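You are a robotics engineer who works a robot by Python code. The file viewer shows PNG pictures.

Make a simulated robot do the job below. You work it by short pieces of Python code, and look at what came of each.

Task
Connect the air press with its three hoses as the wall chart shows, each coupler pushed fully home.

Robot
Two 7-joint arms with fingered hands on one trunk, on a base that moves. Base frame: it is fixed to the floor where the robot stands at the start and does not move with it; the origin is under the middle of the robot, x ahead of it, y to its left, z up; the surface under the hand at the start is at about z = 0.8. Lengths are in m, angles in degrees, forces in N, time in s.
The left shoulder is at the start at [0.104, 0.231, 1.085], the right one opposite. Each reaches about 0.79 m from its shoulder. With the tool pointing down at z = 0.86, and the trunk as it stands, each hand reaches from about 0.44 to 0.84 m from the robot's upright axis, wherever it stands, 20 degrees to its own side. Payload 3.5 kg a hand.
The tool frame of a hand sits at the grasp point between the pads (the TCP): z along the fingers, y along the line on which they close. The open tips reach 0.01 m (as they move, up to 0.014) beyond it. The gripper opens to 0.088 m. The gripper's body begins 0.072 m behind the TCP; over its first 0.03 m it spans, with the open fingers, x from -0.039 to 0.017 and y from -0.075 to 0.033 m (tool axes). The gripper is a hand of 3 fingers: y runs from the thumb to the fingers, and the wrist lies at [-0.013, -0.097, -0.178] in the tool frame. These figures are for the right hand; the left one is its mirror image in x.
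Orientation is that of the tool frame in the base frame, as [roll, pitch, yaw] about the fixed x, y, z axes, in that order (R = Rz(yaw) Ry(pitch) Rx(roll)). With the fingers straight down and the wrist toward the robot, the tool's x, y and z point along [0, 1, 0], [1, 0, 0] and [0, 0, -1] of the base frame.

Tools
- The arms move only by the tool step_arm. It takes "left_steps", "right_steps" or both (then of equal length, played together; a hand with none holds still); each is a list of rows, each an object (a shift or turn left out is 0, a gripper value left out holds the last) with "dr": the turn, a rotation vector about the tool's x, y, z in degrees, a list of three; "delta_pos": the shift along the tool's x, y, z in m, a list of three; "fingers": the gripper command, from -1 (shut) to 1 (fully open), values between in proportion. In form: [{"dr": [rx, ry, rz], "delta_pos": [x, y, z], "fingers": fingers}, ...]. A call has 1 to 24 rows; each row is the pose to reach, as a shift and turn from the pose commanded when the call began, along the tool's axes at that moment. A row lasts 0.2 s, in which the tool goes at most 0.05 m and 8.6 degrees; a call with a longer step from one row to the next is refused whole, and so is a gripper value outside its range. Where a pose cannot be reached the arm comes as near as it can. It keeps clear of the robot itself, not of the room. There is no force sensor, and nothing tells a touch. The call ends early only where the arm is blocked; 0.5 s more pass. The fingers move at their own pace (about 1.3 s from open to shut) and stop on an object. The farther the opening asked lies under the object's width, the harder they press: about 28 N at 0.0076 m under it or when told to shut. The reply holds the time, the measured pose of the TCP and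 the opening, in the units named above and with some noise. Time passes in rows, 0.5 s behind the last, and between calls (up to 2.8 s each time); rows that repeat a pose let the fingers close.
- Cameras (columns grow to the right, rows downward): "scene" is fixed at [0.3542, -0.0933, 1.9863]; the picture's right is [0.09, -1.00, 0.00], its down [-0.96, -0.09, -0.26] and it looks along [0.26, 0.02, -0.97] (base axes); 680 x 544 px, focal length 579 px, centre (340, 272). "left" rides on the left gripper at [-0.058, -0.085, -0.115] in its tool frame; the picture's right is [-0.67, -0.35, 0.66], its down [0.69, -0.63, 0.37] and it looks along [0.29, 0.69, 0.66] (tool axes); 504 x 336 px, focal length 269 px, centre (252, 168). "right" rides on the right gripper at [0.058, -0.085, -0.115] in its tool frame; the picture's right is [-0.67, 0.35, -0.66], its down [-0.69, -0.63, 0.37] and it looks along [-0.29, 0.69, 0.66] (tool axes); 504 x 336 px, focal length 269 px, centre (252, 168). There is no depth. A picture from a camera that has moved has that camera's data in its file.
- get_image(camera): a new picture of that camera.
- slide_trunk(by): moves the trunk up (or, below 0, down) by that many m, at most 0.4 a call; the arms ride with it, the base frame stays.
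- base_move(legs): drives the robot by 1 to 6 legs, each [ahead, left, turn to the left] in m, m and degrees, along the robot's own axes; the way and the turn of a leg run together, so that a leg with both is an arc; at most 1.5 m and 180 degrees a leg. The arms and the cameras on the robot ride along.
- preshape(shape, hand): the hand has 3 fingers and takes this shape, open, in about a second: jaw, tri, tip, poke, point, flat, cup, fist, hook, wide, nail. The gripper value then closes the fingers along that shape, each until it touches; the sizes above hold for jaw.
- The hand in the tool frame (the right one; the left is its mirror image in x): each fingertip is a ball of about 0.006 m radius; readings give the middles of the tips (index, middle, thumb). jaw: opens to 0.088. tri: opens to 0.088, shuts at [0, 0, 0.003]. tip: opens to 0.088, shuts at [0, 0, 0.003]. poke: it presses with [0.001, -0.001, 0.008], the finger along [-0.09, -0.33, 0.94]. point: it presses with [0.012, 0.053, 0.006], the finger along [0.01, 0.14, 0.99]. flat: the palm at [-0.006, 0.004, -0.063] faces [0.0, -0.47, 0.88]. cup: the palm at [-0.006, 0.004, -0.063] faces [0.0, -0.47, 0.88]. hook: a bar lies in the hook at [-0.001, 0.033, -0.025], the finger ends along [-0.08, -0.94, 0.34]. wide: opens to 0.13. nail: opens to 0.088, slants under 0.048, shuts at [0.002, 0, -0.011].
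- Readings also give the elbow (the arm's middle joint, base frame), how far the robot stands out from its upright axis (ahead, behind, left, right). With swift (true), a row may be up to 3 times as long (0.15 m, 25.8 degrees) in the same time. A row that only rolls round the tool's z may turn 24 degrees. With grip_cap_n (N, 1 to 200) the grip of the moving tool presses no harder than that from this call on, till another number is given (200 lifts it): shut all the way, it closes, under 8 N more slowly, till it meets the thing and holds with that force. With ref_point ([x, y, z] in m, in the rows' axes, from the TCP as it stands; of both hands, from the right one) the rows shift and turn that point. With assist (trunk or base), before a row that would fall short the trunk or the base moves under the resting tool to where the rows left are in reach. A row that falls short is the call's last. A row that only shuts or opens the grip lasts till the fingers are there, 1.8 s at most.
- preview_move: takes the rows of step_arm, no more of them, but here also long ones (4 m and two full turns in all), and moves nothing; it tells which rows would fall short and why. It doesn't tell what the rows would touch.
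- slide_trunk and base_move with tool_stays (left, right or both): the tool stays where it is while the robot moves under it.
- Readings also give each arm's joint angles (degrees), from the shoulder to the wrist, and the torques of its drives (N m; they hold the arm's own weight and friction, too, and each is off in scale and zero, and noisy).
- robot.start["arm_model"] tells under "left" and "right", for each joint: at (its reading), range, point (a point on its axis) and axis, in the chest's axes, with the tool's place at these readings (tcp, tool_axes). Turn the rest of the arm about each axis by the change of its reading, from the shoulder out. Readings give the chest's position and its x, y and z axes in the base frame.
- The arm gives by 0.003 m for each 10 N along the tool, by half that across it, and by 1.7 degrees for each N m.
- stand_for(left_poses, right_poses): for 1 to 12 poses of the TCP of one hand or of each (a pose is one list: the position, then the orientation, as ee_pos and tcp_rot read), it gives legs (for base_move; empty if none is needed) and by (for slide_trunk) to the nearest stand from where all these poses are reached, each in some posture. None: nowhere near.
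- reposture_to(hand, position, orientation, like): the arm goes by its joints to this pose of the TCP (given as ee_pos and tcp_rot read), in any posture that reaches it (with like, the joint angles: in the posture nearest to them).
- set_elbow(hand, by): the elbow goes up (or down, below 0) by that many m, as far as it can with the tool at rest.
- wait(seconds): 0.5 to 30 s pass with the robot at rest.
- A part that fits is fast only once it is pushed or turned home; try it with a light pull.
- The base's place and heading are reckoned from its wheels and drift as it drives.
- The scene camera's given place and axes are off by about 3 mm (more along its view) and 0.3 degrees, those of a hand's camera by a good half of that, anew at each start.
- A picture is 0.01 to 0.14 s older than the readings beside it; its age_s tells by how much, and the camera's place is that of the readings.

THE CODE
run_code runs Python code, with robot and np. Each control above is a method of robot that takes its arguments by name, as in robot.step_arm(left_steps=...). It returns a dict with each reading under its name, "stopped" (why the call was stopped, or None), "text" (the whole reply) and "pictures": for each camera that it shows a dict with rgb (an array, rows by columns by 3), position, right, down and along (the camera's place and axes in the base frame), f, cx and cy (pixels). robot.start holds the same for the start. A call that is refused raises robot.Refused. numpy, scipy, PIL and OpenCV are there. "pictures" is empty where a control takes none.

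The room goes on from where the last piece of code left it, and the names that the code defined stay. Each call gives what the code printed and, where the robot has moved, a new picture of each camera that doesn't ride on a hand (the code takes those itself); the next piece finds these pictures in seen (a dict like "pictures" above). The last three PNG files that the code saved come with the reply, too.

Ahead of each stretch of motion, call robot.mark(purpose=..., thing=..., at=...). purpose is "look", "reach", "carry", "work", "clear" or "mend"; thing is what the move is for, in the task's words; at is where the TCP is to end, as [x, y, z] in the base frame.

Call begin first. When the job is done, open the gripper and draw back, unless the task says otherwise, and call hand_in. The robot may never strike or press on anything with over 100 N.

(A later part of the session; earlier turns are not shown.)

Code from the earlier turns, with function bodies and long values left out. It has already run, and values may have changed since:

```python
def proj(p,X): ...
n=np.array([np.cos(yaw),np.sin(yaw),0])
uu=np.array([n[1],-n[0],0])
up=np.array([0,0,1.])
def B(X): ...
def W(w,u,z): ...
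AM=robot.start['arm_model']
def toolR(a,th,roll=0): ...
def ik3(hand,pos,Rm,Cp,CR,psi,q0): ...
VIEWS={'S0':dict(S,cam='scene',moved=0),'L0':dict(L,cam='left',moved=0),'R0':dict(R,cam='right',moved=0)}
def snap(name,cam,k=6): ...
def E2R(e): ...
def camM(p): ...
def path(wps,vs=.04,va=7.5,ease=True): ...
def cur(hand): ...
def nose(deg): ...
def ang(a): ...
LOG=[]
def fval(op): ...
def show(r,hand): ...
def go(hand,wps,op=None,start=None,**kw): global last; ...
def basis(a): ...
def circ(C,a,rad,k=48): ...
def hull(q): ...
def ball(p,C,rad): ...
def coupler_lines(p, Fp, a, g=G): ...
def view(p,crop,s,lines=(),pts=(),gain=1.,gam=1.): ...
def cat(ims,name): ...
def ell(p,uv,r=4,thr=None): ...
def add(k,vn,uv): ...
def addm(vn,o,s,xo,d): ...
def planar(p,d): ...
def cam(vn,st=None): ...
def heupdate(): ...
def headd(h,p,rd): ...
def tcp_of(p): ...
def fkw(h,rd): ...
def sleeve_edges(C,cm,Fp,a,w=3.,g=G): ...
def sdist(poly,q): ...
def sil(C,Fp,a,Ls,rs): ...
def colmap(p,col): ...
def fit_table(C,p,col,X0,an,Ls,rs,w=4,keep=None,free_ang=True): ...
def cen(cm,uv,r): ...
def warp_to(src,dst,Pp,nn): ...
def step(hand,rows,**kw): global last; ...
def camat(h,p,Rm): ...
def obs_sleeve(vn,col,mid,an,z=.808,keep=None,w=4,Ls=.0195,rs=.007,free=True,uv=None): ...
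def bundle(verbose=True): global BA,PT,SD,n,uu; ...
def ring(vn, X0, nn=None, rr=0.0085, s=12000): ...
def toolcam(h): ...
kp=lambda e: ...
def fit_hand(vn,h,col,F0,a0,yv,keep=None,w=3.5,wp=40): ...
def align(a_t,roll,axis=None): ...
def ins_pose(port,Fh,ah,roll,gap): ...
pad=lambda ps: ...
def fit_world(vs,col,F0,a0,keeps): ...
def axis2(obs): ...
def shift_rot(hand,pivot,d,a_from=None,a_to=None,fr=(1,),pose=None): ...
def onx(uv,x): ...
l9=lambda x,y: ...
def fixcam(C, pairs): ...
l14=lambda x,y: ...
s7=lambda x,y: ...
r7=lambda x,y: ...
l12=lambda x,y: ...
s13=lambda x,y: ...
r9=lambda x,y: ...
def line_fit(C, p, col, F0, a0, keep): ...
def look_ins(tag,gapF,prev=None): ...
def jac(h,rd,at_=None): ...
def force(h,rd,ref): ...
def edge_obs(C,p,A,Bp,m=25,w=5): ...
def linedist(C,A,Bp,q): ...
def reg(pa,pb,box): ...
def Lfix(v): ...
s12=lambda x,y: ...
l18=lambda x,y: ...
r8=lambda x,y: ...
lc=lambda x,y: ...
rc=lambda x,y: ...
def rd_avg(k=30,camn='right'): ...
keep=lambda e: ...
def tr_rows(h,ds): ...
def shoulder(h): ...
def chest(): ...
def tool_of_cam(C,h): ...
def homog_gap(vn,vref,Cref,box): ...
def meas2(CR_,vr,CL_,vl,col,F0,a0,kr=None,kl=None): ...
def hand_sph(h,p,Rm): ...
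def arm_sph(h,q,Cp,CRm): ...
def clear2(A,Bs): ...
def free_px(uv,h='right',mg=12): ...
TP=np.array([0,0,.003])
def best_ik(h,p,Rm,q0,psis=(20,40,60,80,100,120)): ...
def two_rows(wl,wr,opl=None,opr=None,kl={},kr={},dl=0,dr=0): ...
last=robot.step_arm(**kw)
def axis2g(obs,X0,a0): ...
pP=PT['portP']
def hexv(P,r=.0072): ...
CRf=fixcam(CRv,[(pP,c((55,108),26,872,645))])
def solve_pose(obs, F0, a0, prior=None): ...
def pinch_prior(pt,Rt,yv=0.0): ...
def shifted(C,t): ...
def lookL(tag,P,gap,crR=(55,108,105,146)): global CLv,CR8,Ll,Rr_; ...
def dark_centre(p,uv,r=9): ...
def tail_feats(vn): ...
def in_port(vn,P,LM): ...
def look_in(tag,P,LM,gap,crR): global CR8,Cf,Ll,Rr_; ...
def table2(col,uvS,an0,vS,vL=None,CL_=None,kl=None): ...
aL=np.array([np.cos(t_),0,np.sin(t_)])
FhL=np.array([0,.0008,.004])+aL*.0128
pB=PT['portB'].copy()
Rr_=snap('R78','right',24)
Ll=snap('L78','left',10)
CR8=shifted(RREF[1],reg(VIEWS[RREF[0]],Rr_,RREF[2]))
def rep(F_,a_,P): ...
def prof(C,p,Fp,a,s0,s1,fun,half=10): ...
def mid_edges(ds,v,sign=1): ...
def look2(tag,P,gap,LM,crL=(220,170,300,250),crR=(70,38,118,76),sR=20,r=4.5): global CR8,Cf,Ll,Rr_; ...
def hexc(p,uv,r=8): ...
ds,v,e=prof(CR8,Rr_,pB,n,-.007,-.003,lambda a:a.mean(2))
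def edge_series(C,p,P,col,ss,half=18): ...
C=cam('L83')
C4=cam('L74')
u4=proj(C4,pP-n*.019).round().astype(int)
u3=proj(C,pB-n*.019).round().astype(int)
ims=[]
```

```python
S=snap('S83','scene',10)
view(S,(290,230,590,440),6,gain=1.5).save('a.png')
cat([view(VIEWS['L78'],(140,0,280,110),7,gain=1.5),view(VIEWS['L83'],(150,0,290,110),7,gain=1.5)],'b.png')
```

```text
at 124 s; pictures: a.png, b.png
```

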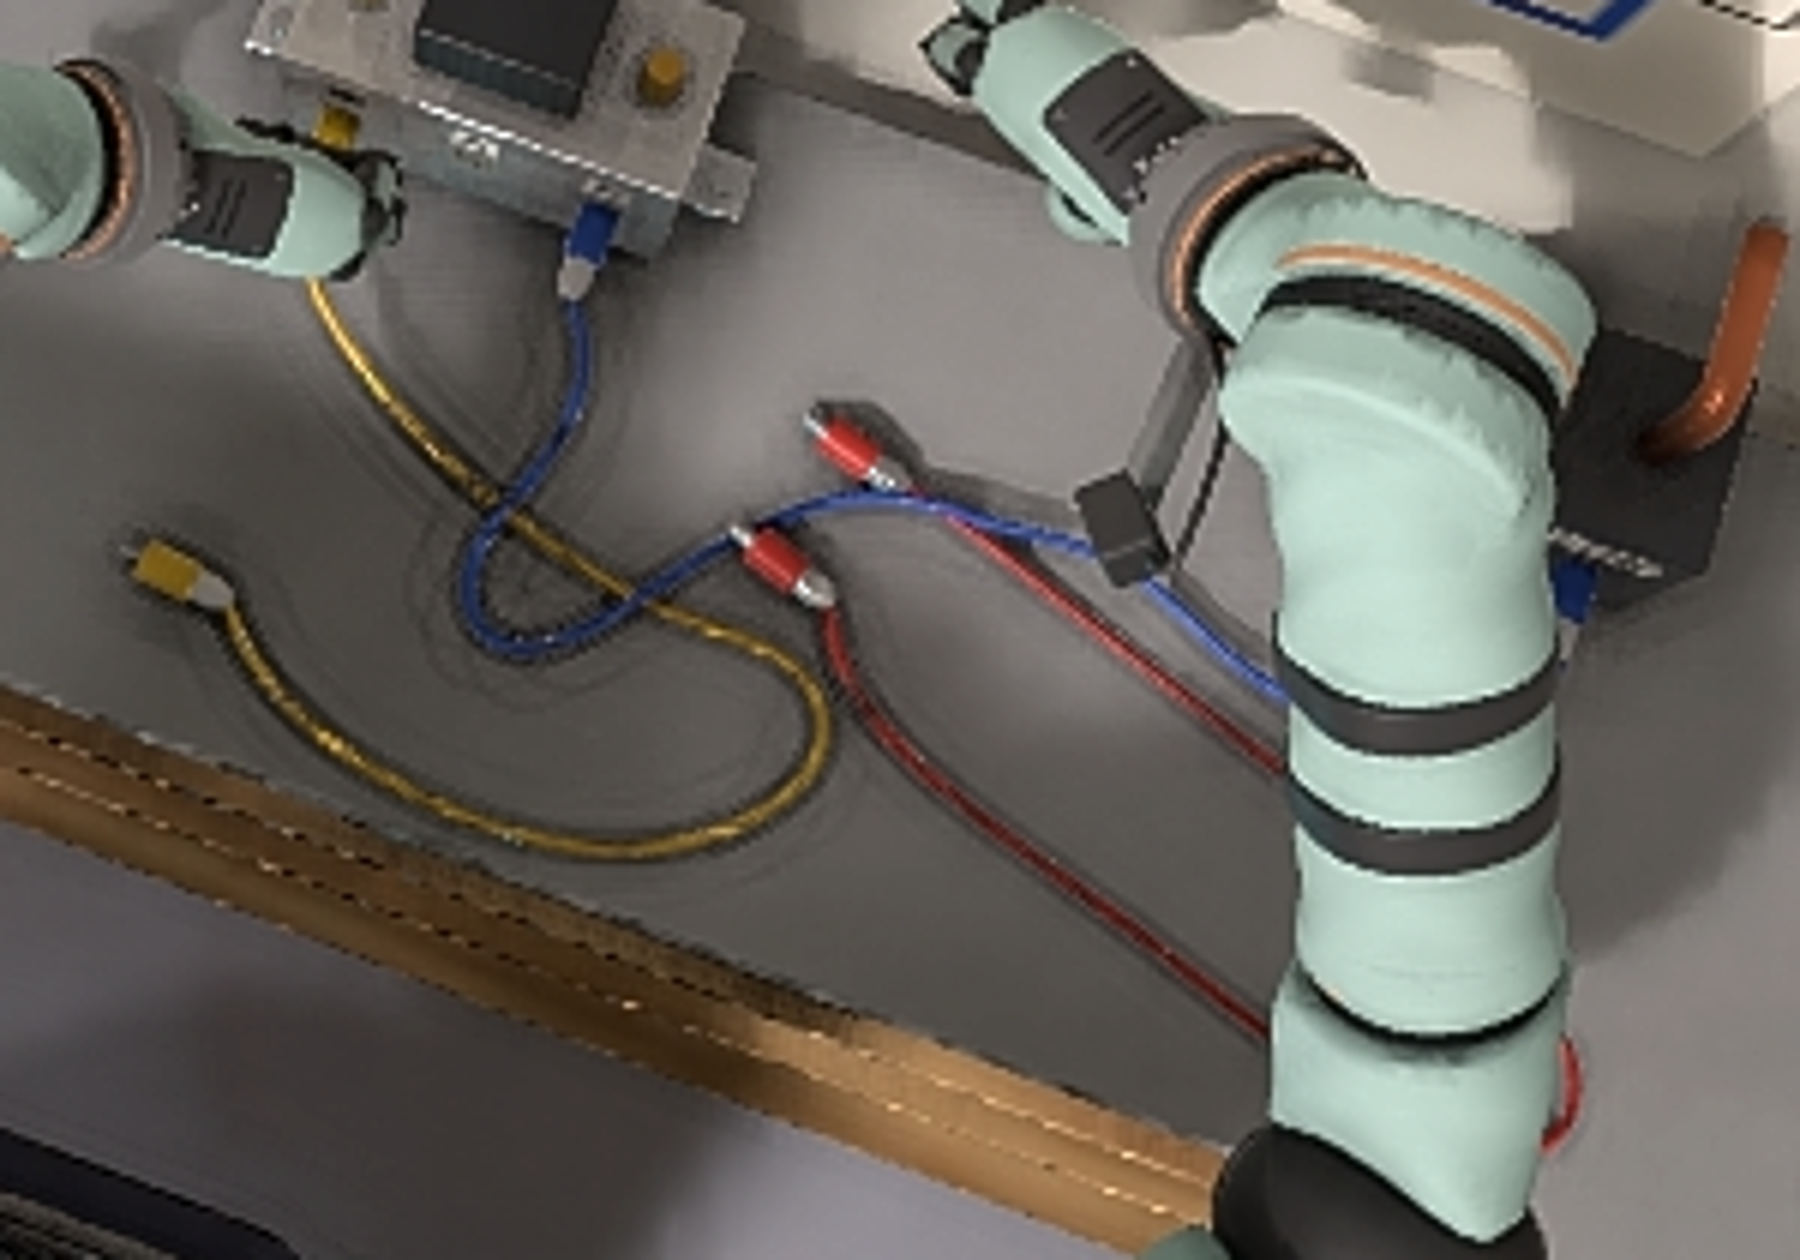

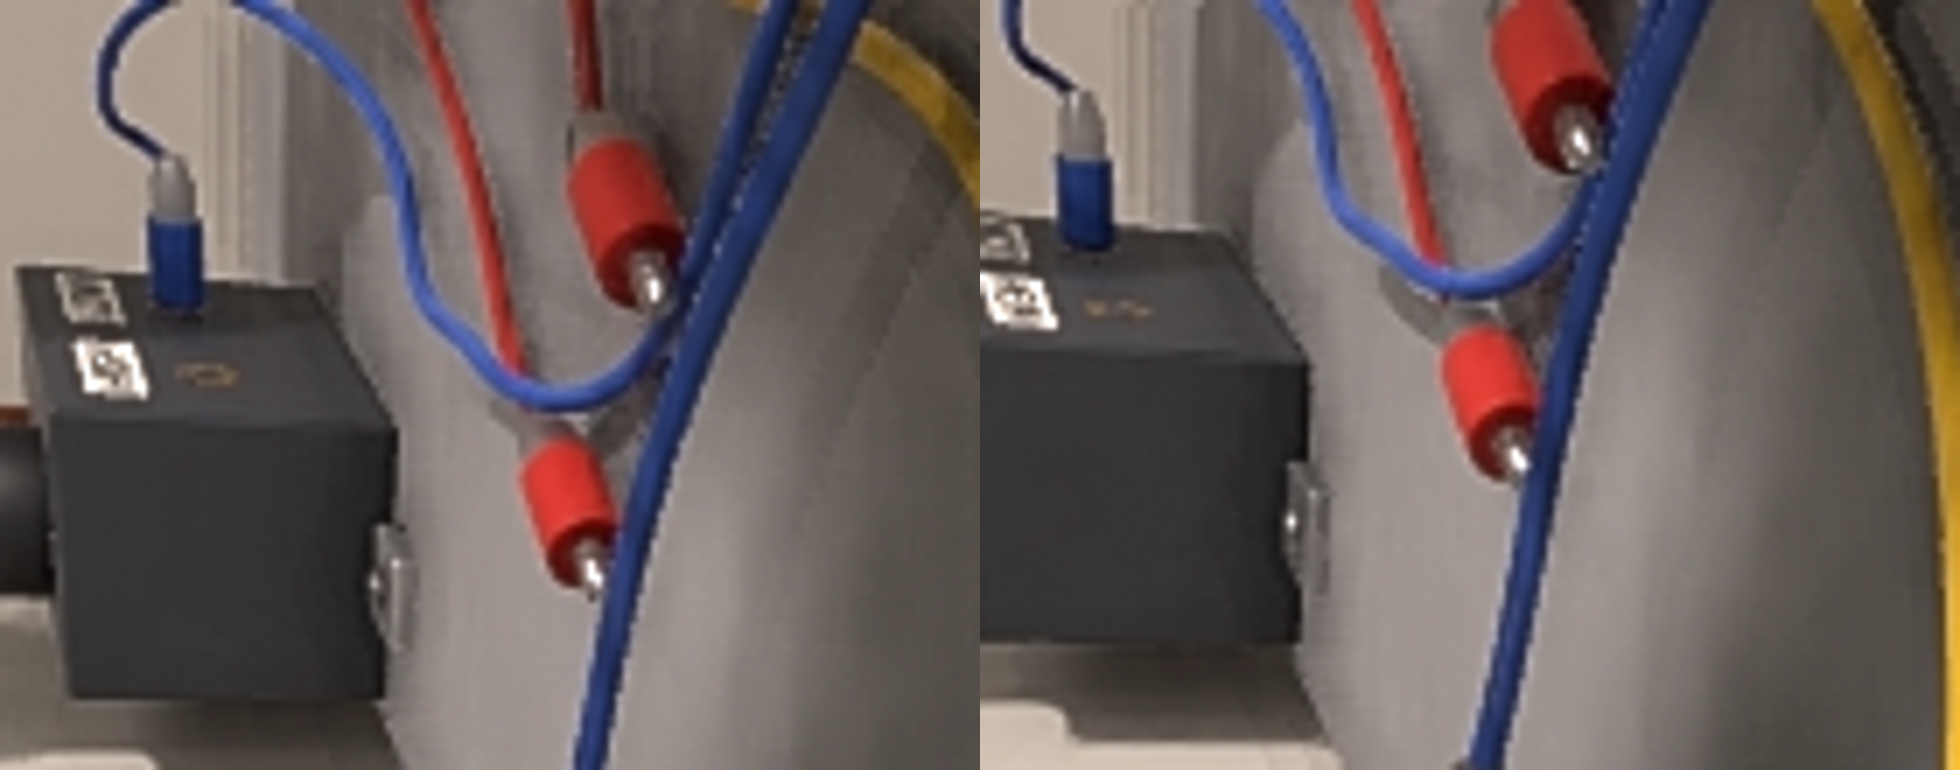

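```python
Cp,CRm=chest();q0=np.array(last['left_joint angles']);print(B(Cp),np.array(AM['left']['range']))
def grasp_pose(F,an,tilt=42,back=.0125,z=.8083):
    Rm=toolR(nose(an),tilt);p=F-nose(an)*back-Rm@TP;p[2]=z;return p,Rm
Fr1=W(.673,.072,.807);Fr2=W(.626,.061,.808);Fy2n=W(.5465,-.1325,.807)
POS={'r1':grasp_pose(Fr1,75),'A':ins_pose(PT['portA'],FhL,aL,0,-.018),'y2':grasp_pose(Fy2n,86),'UP':ins_pose(PT['pressUP'],FhL,aL,0,-.018),'r2':grasp_pose(Fr2,77),'DN':ins_pose(PT['pressDN'],FhL,aL,0,-.018)}
qg=np.array([117.6,8.1,-106.9,91.7,114.6,-125,137.2])
for sh in (0,.06,.1,.14):
    print('shift',sh)
    for k,(p,Rm) in POS.items():
        r_=best_ik('left',p-uu*sh,Rm,qg if k in('r1','r2','y2') else q0,psis=(60,75,90,105,120,135))
        print('  ',k,None if r_ is None else (round(r_[0],1),r_[1],r_[2].round(0),(B(r_[3])+[0,sh,0]).round(3)))
for k in PT:
    if k.startswith('sup') or k.startswith('press'):print(k,B(PT[k]).round(3))
print(B(cam('R83')['position']))
```

```text
[ 0.167  -0.1132  1.0655] [[ -66.  170.]
 [ -23.  147.]
 [-147.  147.]
 [   2.  144.]
 [-164.  164.]
 [-164.  164.]
 [-172.  172.]]
shift 0
   r1 None
   A (np.float64(49.1), 60, array([ 71.,  29., -49.,  95.,  69., -68., -14.]), array([ 0.483, -0.418,  0.932]))
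   y2 (np.float64(27.8), 135, array([ 127.,    5., -114.,  101.,  115., -113.,  139.]), array([ 0.485, -0.215,  1.152]))
   UP (np.float64(39.0), 60, array([ 44.,  66.,  -7., 105., 117., -84., -45.]), array([ 0.353, -0.606,  0.97 ]))
   r2 None
   DN (np.float64(25.9), 90, array([ 79.,  92., -50., 103., 138., -62., -58.]), array([ 0.337, -0.624,  1.124]))
shift 0.06
   r1 (np.float64(7.0), 105, array([ 107.,  -16.,  -93.,   39.,   82., -108.,   88.]), array([ 0.447, -0.091,  1.029]))
   A (np.float64(43.4), 60, array([ 65.,  37., -44., 101.,  74., -69., -20.]), array([ 0.463, -0.405,  0.926]))
   y2 (np.float64(28.5), 135, array([ 126.,   14., -117.,  113.,  110., -112.,  144.]), array([ 0.5  , -0.199,  1.162]))
   UP (np.float64(39.5), 60, array([ 40.,  69.,  -1.,  98., 125., -87., -55.]), array([ 0.334, -0.558,  0.976]))
   r2 (np.float64(12.3), 105, array([ 108.,  -11.,  -93.,   57.,   92., -122.,  107.]), array([ 0.465, -0.11 ,  1.04 ]))
   DN (np.float64(30.8), 60, array([ 52.,  75.,  -4.,  95., 133., -94., -47.]), array([ 0.352, -0.56 ,  1.026]))
shift 0.1
   r1 (np.float64(18.5), 105, array([ 106.,   -4.,  -94.,   58.,   84., -114.,   98.]), array([ 0.483, -0.098,  1.04 ]))
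   A (np.float64(41.0), 60, array([ 61.,  42., -40., 103.,  78., -69., -25.]), array([ 0.446, -0.393,  0.923]))
   y2 (np.float64(24.3), 135, array([ 125.,   20., -119.,  120.,  105., -112.,  146.]), array([ 0.507, -0.192,  1.166]))
   UP (np.float64(34.6), 60, array([ 38.,  71.,   2.,  92., 129., -90., -60.]), array([ 0.325, -0.523,  0.981]))
   r2 (np.float64(21.3), 105, array([ 107.,   -2.,  -94.,   71.,   94., -126.,  114.]), array([ 0.49 , -0.11 ,  1.047]))
   DN (np.float64(26.3), 60, array([ 50.,  77.,  -2.,  89., 138., -97., -53.]), array([ 0.342, -0.526,  1.031]))
shift 0.14
   r1 (np.float64(27.4), 105, array([ 105.,    4.,  -94.,   71.,   85., -117.,  103.]), array([ 0.504, -0.1  ,  1.047]))
   A (np.float64(39.6), 60, array([ 57.,  46., -35., 104.,  82., -69., -30.]), array([ 0.428, -0.377,  0.921]))
   y2 (np.float64(18.3), 135, array([ 124.,   26., -122.,  126.,  100., -113.,  147.]), array([ 0.511, -0.187,  1.169]))
   UP (np.float64(30.0), 60, array([ 38.,  72.,   3.,  85., 134., -94., -66.]), array([ 0.321, -0.487,  0.988]))
   r2 (np.float64(29.2), 105, array([ 105.,    6.,  -95.,   82.,   95., -129.,  119.]), array([ 0.507, -0.108,  1.053]))
   DN (np.float64(22.0), 60, array([  49.,   79.,   -1.,   81.,  142., -101.,  -58.]), array([ 0.336, -0.489,  1.038]))
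pressUP [ 0.686 -0.398  0.936]
pressDN [ 0.686 -0.398  1.019]
press top FR [ 0.683 -0.369  1.051]
press top BR [ 0.738 -0.367  1.051]
press base FR [ 0.656 -0.325  0.816]
press base FL [ 0.656 -0.462  0.816]
press bolt [ 0.72  -0.312  0.807]
press plate FR [ 0.673 -0.351  0.93 ]
press base BR [ 0.784 -0.326  0.816]
press plate BR [ 0.782 -0.353  0.929]
sup BFL [0.713 0.242 0.802]
sup TBL [0.781 0.243 0.876]
sup BFR [0.713 0.35  0.802]
sup TFL [0.714 0.243 0.878]
sup TFR [0.714 0.35  0.878]
sup TBR [0.782 0.35  0.879]
[0.6166 0.1293 1.0781]
at 124 s; pictures: none, as the robot has not moved
```

```python
Cs=cam('S83');th=np.linspace(0,2*np.pi,60)
ring=lambda w,u,r,z:proj(Cs,np.array([W(w+r*np.cos(t),u+r*np.sin(t),z) for t in th]))
k0=[k for k in VIEWS if k[0]=='S'][0];print(k0)
cat([view(VIEWS['S83'],(200,330,680,544),2,[ring(.117,-.015,.3,.1)],gain=1.8),view(VIEWS[k0],(200,330,680,544),2,[ring(.117,-.015,.3,.1)],gain=1.8)],'a.png')
print(last['stands out'])
```

```text
S0
[0.652, 0.25, 0.402, 0.481]
at 124 s; pictures: a.png
```

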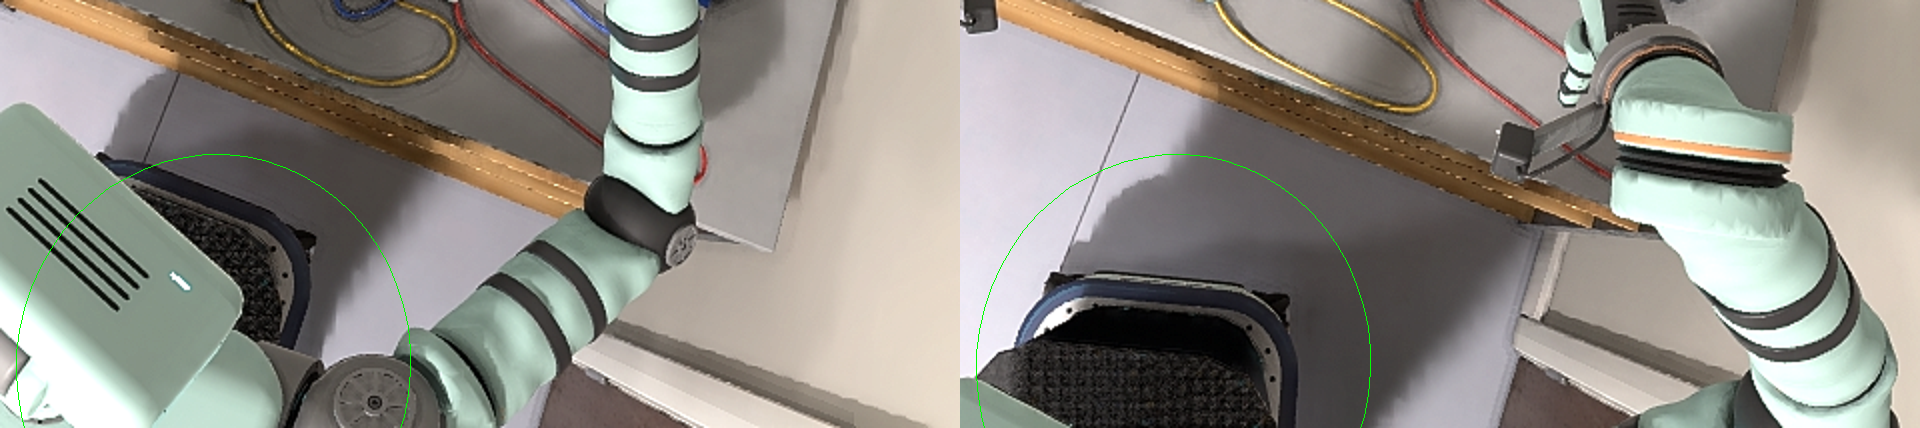

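```python
SH=.1;Cp,CRm=chest();Cp2=Cp+uu*SH
def lsph(p,Rm,q0,psi=120):
    q,err,el,mg=ik3('left',p,Rm,Cp2,CRm,psi,q0);return hand_sph('left',p,Rm)+arm_sph('left',q,Cp2,CRm),err
LS=[]
for k,(p,Rm) in POS.items():
    for dz in (0,.05):
        s,err=lsph(p+up*dz,Rm,qg if k in('r1','r2','y2') else q0);LS+=s
for p,Rm in [(W(.64,0,.88),toolR(nose(40),39)),(W(.58,-.12,.95),toolR(nose(40),39)),(W(.58,-.28,1.0),toolR(nose(15),36))]:
    s,err=lsph(p,Rm,q0);LS+=s;print(err)
LSc=np.array([a for a,r in LS]);LSr=np.array([r for a,r in LS])
def clr(S_): return min((np.linalg.norm(LSc-a,axis=1)-LSr-r).min() for a,r in S_)
rng=np.random.default_rng(1);cands=[]
TG=[PT['portA']-n*.015,PT['pressUP']-n*.015,PT['pressDN']-n*.015]
for i in range(60000):
    p=W(rng.uniform(.62,.78),rng.uniform(-.2,.1),rng.uniform(.98,1.25));an=rng.uniform(110,190);ti=rng.uniform(-45,30);ro=rng.uniform(-45,30)
    Rm=toolR(nose(an),ti,ro);Cc=camat('right',p,Rm)
    if not .6<Cc['position']@n<.69: continue
    if any((X-Cc['position'])@Cc['along']<.05 or not free_px(proj(Cc,X),'right',10) for X in TG): continue
    hs=hand_sph('right',p,Rm)
    if max(a@n+r for a,r in hs)>.785 or clr(hs)<.035: continue
    cands.append((np.linalg.norm(Cc['position']-TG[1]),p,an,ti,ro))
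cands.sort(key=lambda t:t[0]);print(len(cands))
qr=np.array(last['right_joint angles']);good=[]
for d,p,an,ti,ro in cands[:160]:
    Rm=toolR(nose(an),ti,ro)
    for psi in (30,50,70,90):
        q,err,el,mg=ik3('right',p,Rm,Cp2,CRm,psi,qr)
        if err<.5 and mg>12 and el@uu<.39:
            cl=clr(arm_sph('right',q,Cp2,CRm))
            if cl>.03: good.append((round(d,3),B(p).round(3),round(an),round(ti),round(ro),psi,round(mg),B(el).round(3),round(cl,3),B(camat('right',p,Rm)['position']).round(3)))
for g in good[:25]:print(g)
```

```text
2.1094237467877974e-12
9.71445146547012e-14
4.7351012000262926e-11
1305
(np.float64(0.44), array([ 0.709, -0.13 ,  1.1  ]), 172, -9, 0, 90, 32, array([0.51 , 0.175, 1.183]), np.float64(0.038), array([ 0.621, -0.055,  1.206]))
(np.float64(0.445), array([ 0.742, -0.112,  1.078]), 190, -17, 11, 70, 27, array([0.502, 0.117, 1.162]), np.float64(0.032), array([ 0.666, -0.031,  1.188]))
(np.float64(0.445), array([ 0.742, -0.112,  1.078]), 190, -17, 11, 90, 25, array([0.499, 0.122, 1.177]), np.float64(0.04), array([ 0.666, -0.031,  1.188]))
(np.float64(0.451), array([ 0.731, -0.119,  1.089]), 187, -10, 6, 30, 14, array([0.488, 0.089, 1.171]), np.float64(0.034), array([ 0.663, -0.034,  1.202]))
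(np.float64(0.451), array([ 0.731, -0.119,  1.089]), 187, -10, 6, 50, 14, array([0.489, 0.093, 1.173]), np.float64(0.038), array([ 0.663, -0.034,  1.202]))
(np.float64(0.451), array([ 0.731, -0.119,  1.089]), 187, -10, 6, 70, 15, array([0.489, 0.096, 1.177]), np.float64(0.042), array([ 0.663, -0.034,  1.202]))
(np.float64(0.451), array([ 0.731, -0.119,  1.089]), 187, -10, 6, 90, 15, array([0.488, 0.098, 1.182]), np.float64(0.047), array([ 0.663, -0.034,  1.202]))
(np.float64(0.452), array([ 0.683, -0.118,  1.12 ]), 122, 26, 16, 90, 24, array([0.508, 0.182, 1.192]), np.float64(0.043), array([ 0.641, -0.095,  1.269]))
(np.float64(0.453), array([ 0.663, -0.179,  1.167]), 113, 29, 21, 30, 20, array([0.469, 0.072, 1.195]), np.float64(0.05), array([ 0.634, -0.16 ,  1.32 ]))
(np.float64(0.453), array([ 0.663, -0.179,  1.167]), 113, 29, 21, 50, 20, array([0.471, 0.08 , 1.2  ]), np.float64(0.058), array([ 0.634, -0.16 ,  1.32 ]))
(np.float64(0.453), array([ 0.663, -0.179,  1.167]), 113, 29, 21, 70, 20, array([0.471, 0.086, 1.208]), np.float64(0.068), array([ 0.634, -0.16 ,  1.32 ]))
(np.float64(0.453), array([ 0.663, -0.179,  1.167]), 113, 29, 21, 90, 20, array([0.468, 0.09 , 1.217]), np.float64(0.074), array([ 0.634, -0.16 ,  1.32 ]))
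(np.float64(0.461), array([ 0.694, -0.112,  1.109]), 168, -5, 1, 90, 29, array([0.51 , 0.194, 1.188]), np.float64(0.042), array([ 0.611, -0.042,  1.222]))
(np.float64(0.462), array([ 0.691, -0.128,  1.112]), 183, -7, 1, 90, 20, array([0.506, 0.166, 1.19 ]), np.float64(0.042), array([ 0.624, -0.038,  1.222]))
(np.float64(0.468), array([ 0.67 , -0.108,  1.119]), 147, 13, 5, 90, 24, array([0.509, 0.201, 1.193]), np.float64(0.045), array([ 0.605, -0.061,  1.254]))
(np.float64(0.47), array([ 0.7  , -0.09 ,  1.101]), 176, -14, 6, 90, 33, array([0.512, 0.207, 1.187]), np.float64(0.042), array([ 0.609, -0.02 ,  1.209]))
(np.float64(0.476), array([ 0.687, -0.109,  1.131]), 165, -2, 2, 90, 26, array([0.505, 0.189, 1.201]), np.float64(0.049), array([ 0.604, -0.044,  1.248]))
(np.float64(0.477), array([ 0.696, -0.093,  1.103]), 163, 11, 3, 90, 14, array([0.511, 0.183, 1.184]), np.float64(0.038), array([ 0.638, -0.026,  1.233]))
(np.float64(0.478), array([ 0.719, -0.093,  1.096]), 173, -4, -11, 90, 22, array([0.517, 0.236, 1.169]), np.float64(0.036), array([0.641, 0.006, 1.19 ]))
(np.float64(0.479), array([ 0.669, -0.128,  1.151]), 136, 29, 15, 30, 30, array([0.5  , 0.11 , 1.162]), np.float64(0.032), array([ 0.637, -0.088,  1.299]))
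(np.float64(0.479), array([ 0.669, -0.128,  1.151]), 136, 29, 15, 50, 30, array([0.502, 0.125, 1.173]), np.float64(0.036), array([ 0.637, -0.088,  1.299]))
(np.float64(0.479), array([ 0.669, -0.128,  1.151]), 136, 29, 15, 70, 25, array([0.5  , 0.137, 1.188]), np.float64(0.044), array([ 0.637, -0.088,  1.299]))
(np.float64(0.479), array([ 0.703, -0.061,  1.039]), 165, 4, -13, 90, 28, array([0.516, 0.297, 1.135]), np.float64(0.039), array([0.625, 0.035, 1.136]))
(np.float64(0.48), array([ 0.668, -0.092,  1.111]), 160, 8, 6, 90, 20, array([0.51 , 0.206, 1.191]), np.float64(0.044), array([ 0.604, -0.035,  1.243]))
(np.float64(0.48), array([ 0.699, -0.068,  1.089]), 187, -16, 19, 90, 29, array([0.511, 0.19 , 1.187]), np.float64(0.04), array([ 0.618, -0.007,  1.208]))
at 124 s; pictures: none, as the robot has not moved
```

```python
cands=[]
for i in range(60000):
    p=W(rng.uniform(.68,.77),rng.uniform(-.13,.03),rng.uniform(.98,1.15));an=rng.uniform(140,190);ti=rng.uniform(-25,25);ro=rng.uniform(-35,20)
    Rm=toolR(nose(an),ti,ro);Cc=camat('right',p,Rm)
    if not .65<Cc['position']@n<.69: continue
    if any((X-Cc['position'])@Cc['along']<.05 or not free_px(proj(Cc,X),'right',14) for X in TG): continue
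    hs=hand_sph('right',p,Rm)
    if max(a@n+r for a,r in hs)>.78 or clr(hs)<.04: continue
    cands.append((np.linalg.norm(Cc['position']-TG[1])+.6*np.linalg.norm(Cc['position']-TG[0]),p,an,ti,ro))
cands.sort(key=lambda t:t[0]);print(len(cands));good=[]
for d,p,an,ti,ro in cands[:250]:
    Rm=toolR(nose(an),ti,ro)
    for psi in (50,70,90):
        q,err,el,mg=ik3('right',p,Rm,Cp2,CRm,psi,qr)
        if err<.5 and mg>15 and el@uu<.37:
            cl=clr(arm_sph('right',q,Cp2,CRm))
            if cl>.035: good.append((round(d,3),B(p).round(3),round(an),round(ti),round(ro),psi,q.round(0),B(el).round(3),round(cl,3),B(camat('right',p,Rm)['position']).round(3)));break
for g in good[:14]:print(g)
```

```text
350
(np.float64(0.635), array([ 0.729, -0.126,  1.065]), 186, -11, 8, 90, array([123.,  13., -67.,  28., 141., -98., -26.]), array([0.499, 0.116, 1.17 ]), np.float64(0.037), array([ 0.658, -0.045,  1.18 ]))
(np.float64(0.643), array([ 0.732, -0.123,  1.072]), 187, -14, 8, 90, array([123.,  17., -67.,  35., 138., -94., -26.]), array([0.505, 0.134, 1.173]), np.float64(0.035), array([ 0.656, -0.04 ,  1.182]))
(np.float64(0.68), array([ 0.738, -0.107,  1.091]), 189, -14, 8, 90, array([125.,  16., -67.,  28., 143., -99., -30.]), array([0.499, 0.127, 1.183]), np.float64(0.043), array([ 0.665, -0.022,  1.201]))
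(np.float64(0.683), array([ 0.738, -0.095,  1.09 ]), 189, -20, 8, 90, array([122.,  25., -67.,  46., 136., -91., -28.]), array([0.511, 0.175, 1.18 ]), np.float64(0.036), array([ 0.657, -0.008,  1.192]))
(np.float64(0.687), array([ 0.733, -0.035,  1.026]), 170, 0, -18, 90, array([105.,  47., -70.,  72., 144., -60., -23.]), array([0.514, 0.309, 1.122]), np.float64(0.039), array([0.654, 0.072, 1.11 ]))
(np.float64(0.689), array([ 0.73 , -0.029,  1.014]), 162, 11, -21, 90, array([102.,  48., -70.,  73., 149., -57., -20.]), array([0.512, 0.321, 1.109]), np.float64(0.035), array([0.655, 0.08 , 1.099]))
(np.float64(0.69), array([ 0.721, -0.111,  1.1  ]), 168, 3, 2, 90, array([124.,  18., -68.,  30., 147., -98.,  -4.]), array([0.503, 0.14 , 1.184]), np.float64(0.041), array([ 0.652, -0.04 ,  1.222]))
(np.float64(0.691), array([ 0.736, -0.045,  1.048]), 175, -9, -13, 90, array([109.,  44., -69.,  70., 139., -64., -23.]), array([0.516, 0.292, 1.14 ]), np.float64(0.039), array([0.652, 0.058, 1.132]))
(np.float64(0.695), array([ 0.734, -0.038,  1.038]), 185, -15, -19, 90, array([105.,  48., -69.,  74., 146., -58., -42.]), array([0.512, 0.313, 1.126]), np.float64(0.043), array([0.658, 0.084, 1.102]))
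(np.float64(0.697), array([ 0.731, -0.039,  1.037]), 185, -13, -7, 90, array([110.,  42., -69.,  68., 141., -73., -31.]), array([0.518, 0.281, 1.141]), np.float64(0.035), array([0.658, 0.067, 1.127]))
(np.float64(0.698), array([ 0.737, -0.05 ,  1.062]), 167, -1, -18, 90, array([109.,  45., -69.,  69., 142., -61., -17.]), array([0.515, 0.293, 1.142]), np.float64(0.041), array([0.652, 0.052, 1.146]))
(np.float64(0.698), array([ 0.732, -0.031,  1.033]), 184, -15, -9, 90, array([108.,  46., -69.,  73., 137., -67., -31.]), array([0.514, 0.301, 1.136]), np.float64(0.041), array([0.652, 0.076, 1.116]))
(np.float64(0.699), array([ 0.729, -0.089,  1.09 ]), 187, -11, 8, 90, array([ 124.,   21.,  -67.,   35.,  145., -101.,  -24.]), array([0.506, 0.153, 1.183]), np.float64(0.039), array([ 0.66 , -0.007,  1.205]))
(np.float64(0.699), array([ 0.726, -0.02 ,  1.011]), 189, -16, -8, 90, array([105.,  47., -69.,  76., 139., -67., -37.]), array([0.513, 0.311, 1.125]), np.float64(0.041), array([0.653, 0.091, 1.094]))
at 124 s; pictures: none, as the robot has not moved
```

```python
p0,R0_=cur('left');pl=W(.655,-.085,.895)
robot.mark(purpose='clear',thing='yellow hose coupler in valve B',at=[float(v) for v in pl])
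go('left',[(p0+W(-.008,0,.03),R0_),(pl,toolR(nose(22),38))],vs=.025)
Rr_=snap('R84','right',24);Ll=snap('L84','left',8)
CR8=shifted(CRf,reg(VIEWS['R67'],Rr_,(125,40,195,130)))
cat([view(Rr_,(40,25,130,150),8,coupler_lines(CR8,pB,n)+coupler_lines(CR8,pP,n),gain=2.2),view(Ll,(0,0,504,336),2,coupler_lines(cam('L84'),pB,n),gain=1.8)],'a.png')
```

```text
t 126.1 stopped None left B [ 0.6572 -0.0849  0.895 ] rot [179.6, -38.0, 6.5] open 0.0298 
 tips [[0.0, 0.0206, 0.0041], [0.0078, -0.0024, -0.0396], [0.0002, -0.0203, 0.0015]] 
 q [115.6, 40.3, -97.3, 114.0, 57.7, -65.6, 60.0] elbow [ 0.508 -0.403  1.155] tq [9.42, 3.64, 4.69, -0.98, -0.1, -0.25, -0.14] chest [0.1914, 0.0639, 1.0655]
at 126 s; pictures: scene, a.png
```

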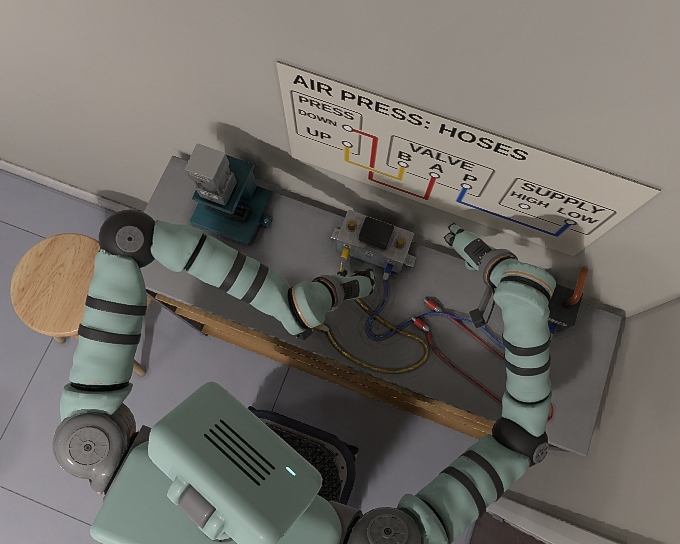

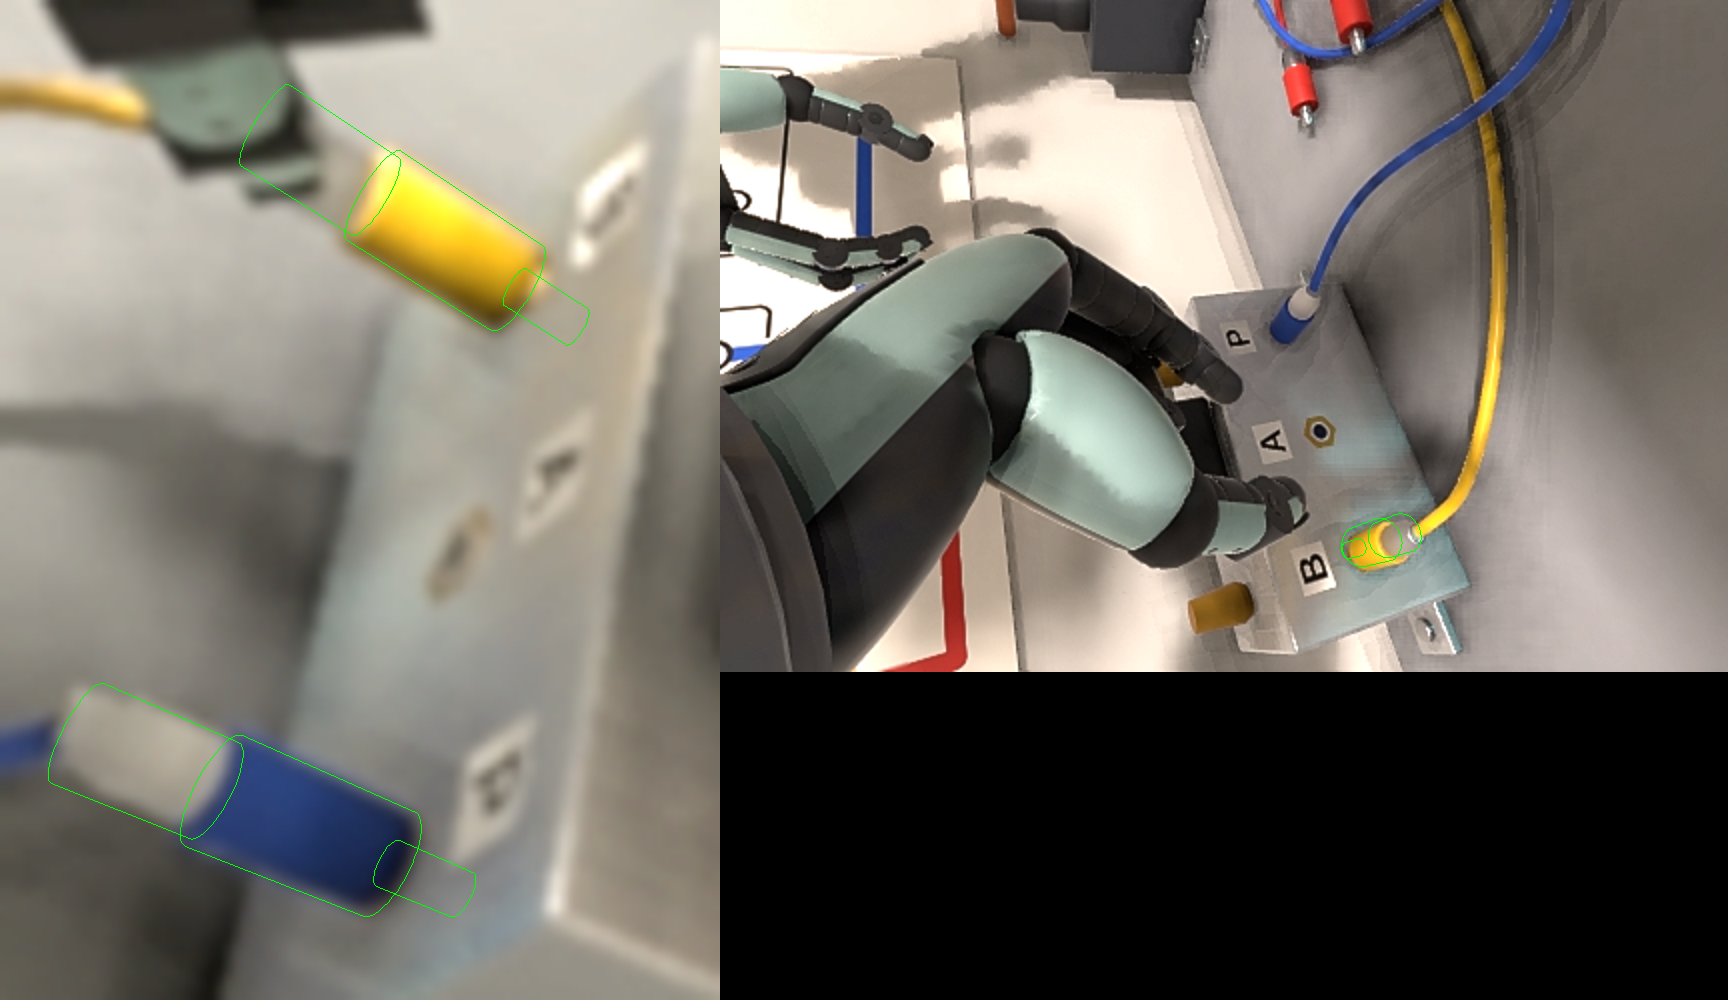

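```python
C=cam('L84');Cf=fixcam(C,[(PT['portA'],dark_centre(Ll,proj(C,PT['portA']),4.5))])
uB=proj(Cf,pB-n*.016).round().astype(int);uP=proj(Cf,pP-n*.016).round().astype(int)
cat([view(Ll,(uB[0]-30,uB[1]-25,uB[0]+30,uB[1]+25),16,coupler_lines(Cf,pB,n),pts=[proj(Cf,pB-n*.0326),proj(Cf,pB-n*.0191)],gain=1.6),view(Ll,(uP[0]-25,uP[1]-25,uP[0]+25,uP[1]+25),16,coupler_lines(Cf,pP,n),pts=[proj(Cf,pP-n*.0326)],gain=2)],'a.png')
cat([view(Rr_,(72,36,120,76),20,coupler_lines(CR8,pB,n),gain=1.8),view(Rr_,(52,105,100,145),20,coupler_lines(CR8,pP,n),gain=2.8)],'b.png')
print(edge_series(CR8,Rr_,pB,'y',[-.017,-.014,-.011,-.008,-.005,-.003],half=11))
print(edge_series(CR8,Rr_,pP,'b',[-.017,-.014,-.011,-.008,-.005,-.003],half=13))
```

```text
cam fix mm [-1.4 -1.1  0.4] [ 0.06 -0.08  0.  ] res [-0.1 -0.1]
[[-17.    -5.25   5.99   0.37]
 [-14.    -5.29   5.75   0.23]
 [-11.    -5.45   5.97   0.26]
 [ -8.    -5.5    5.69   0.1 ]
 [ -5.    -5.52   5.43  -0.04]
 [ -3.    -5.5    3.79  -0.86]]
[[-17.    -8.24   7.22  -0.51]
 [-14.    -7.74   7.    -0.37]
 [-11.    -7.33   6.45  -0.44]
 [ -8.    -7.61   6.58  -0.52]
 [ -5.    -7.04   6.6   -0.22]
 [ -3.    -6.49   6.57   0.04]]
at 126 s; pictures: a.png, b.png
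```

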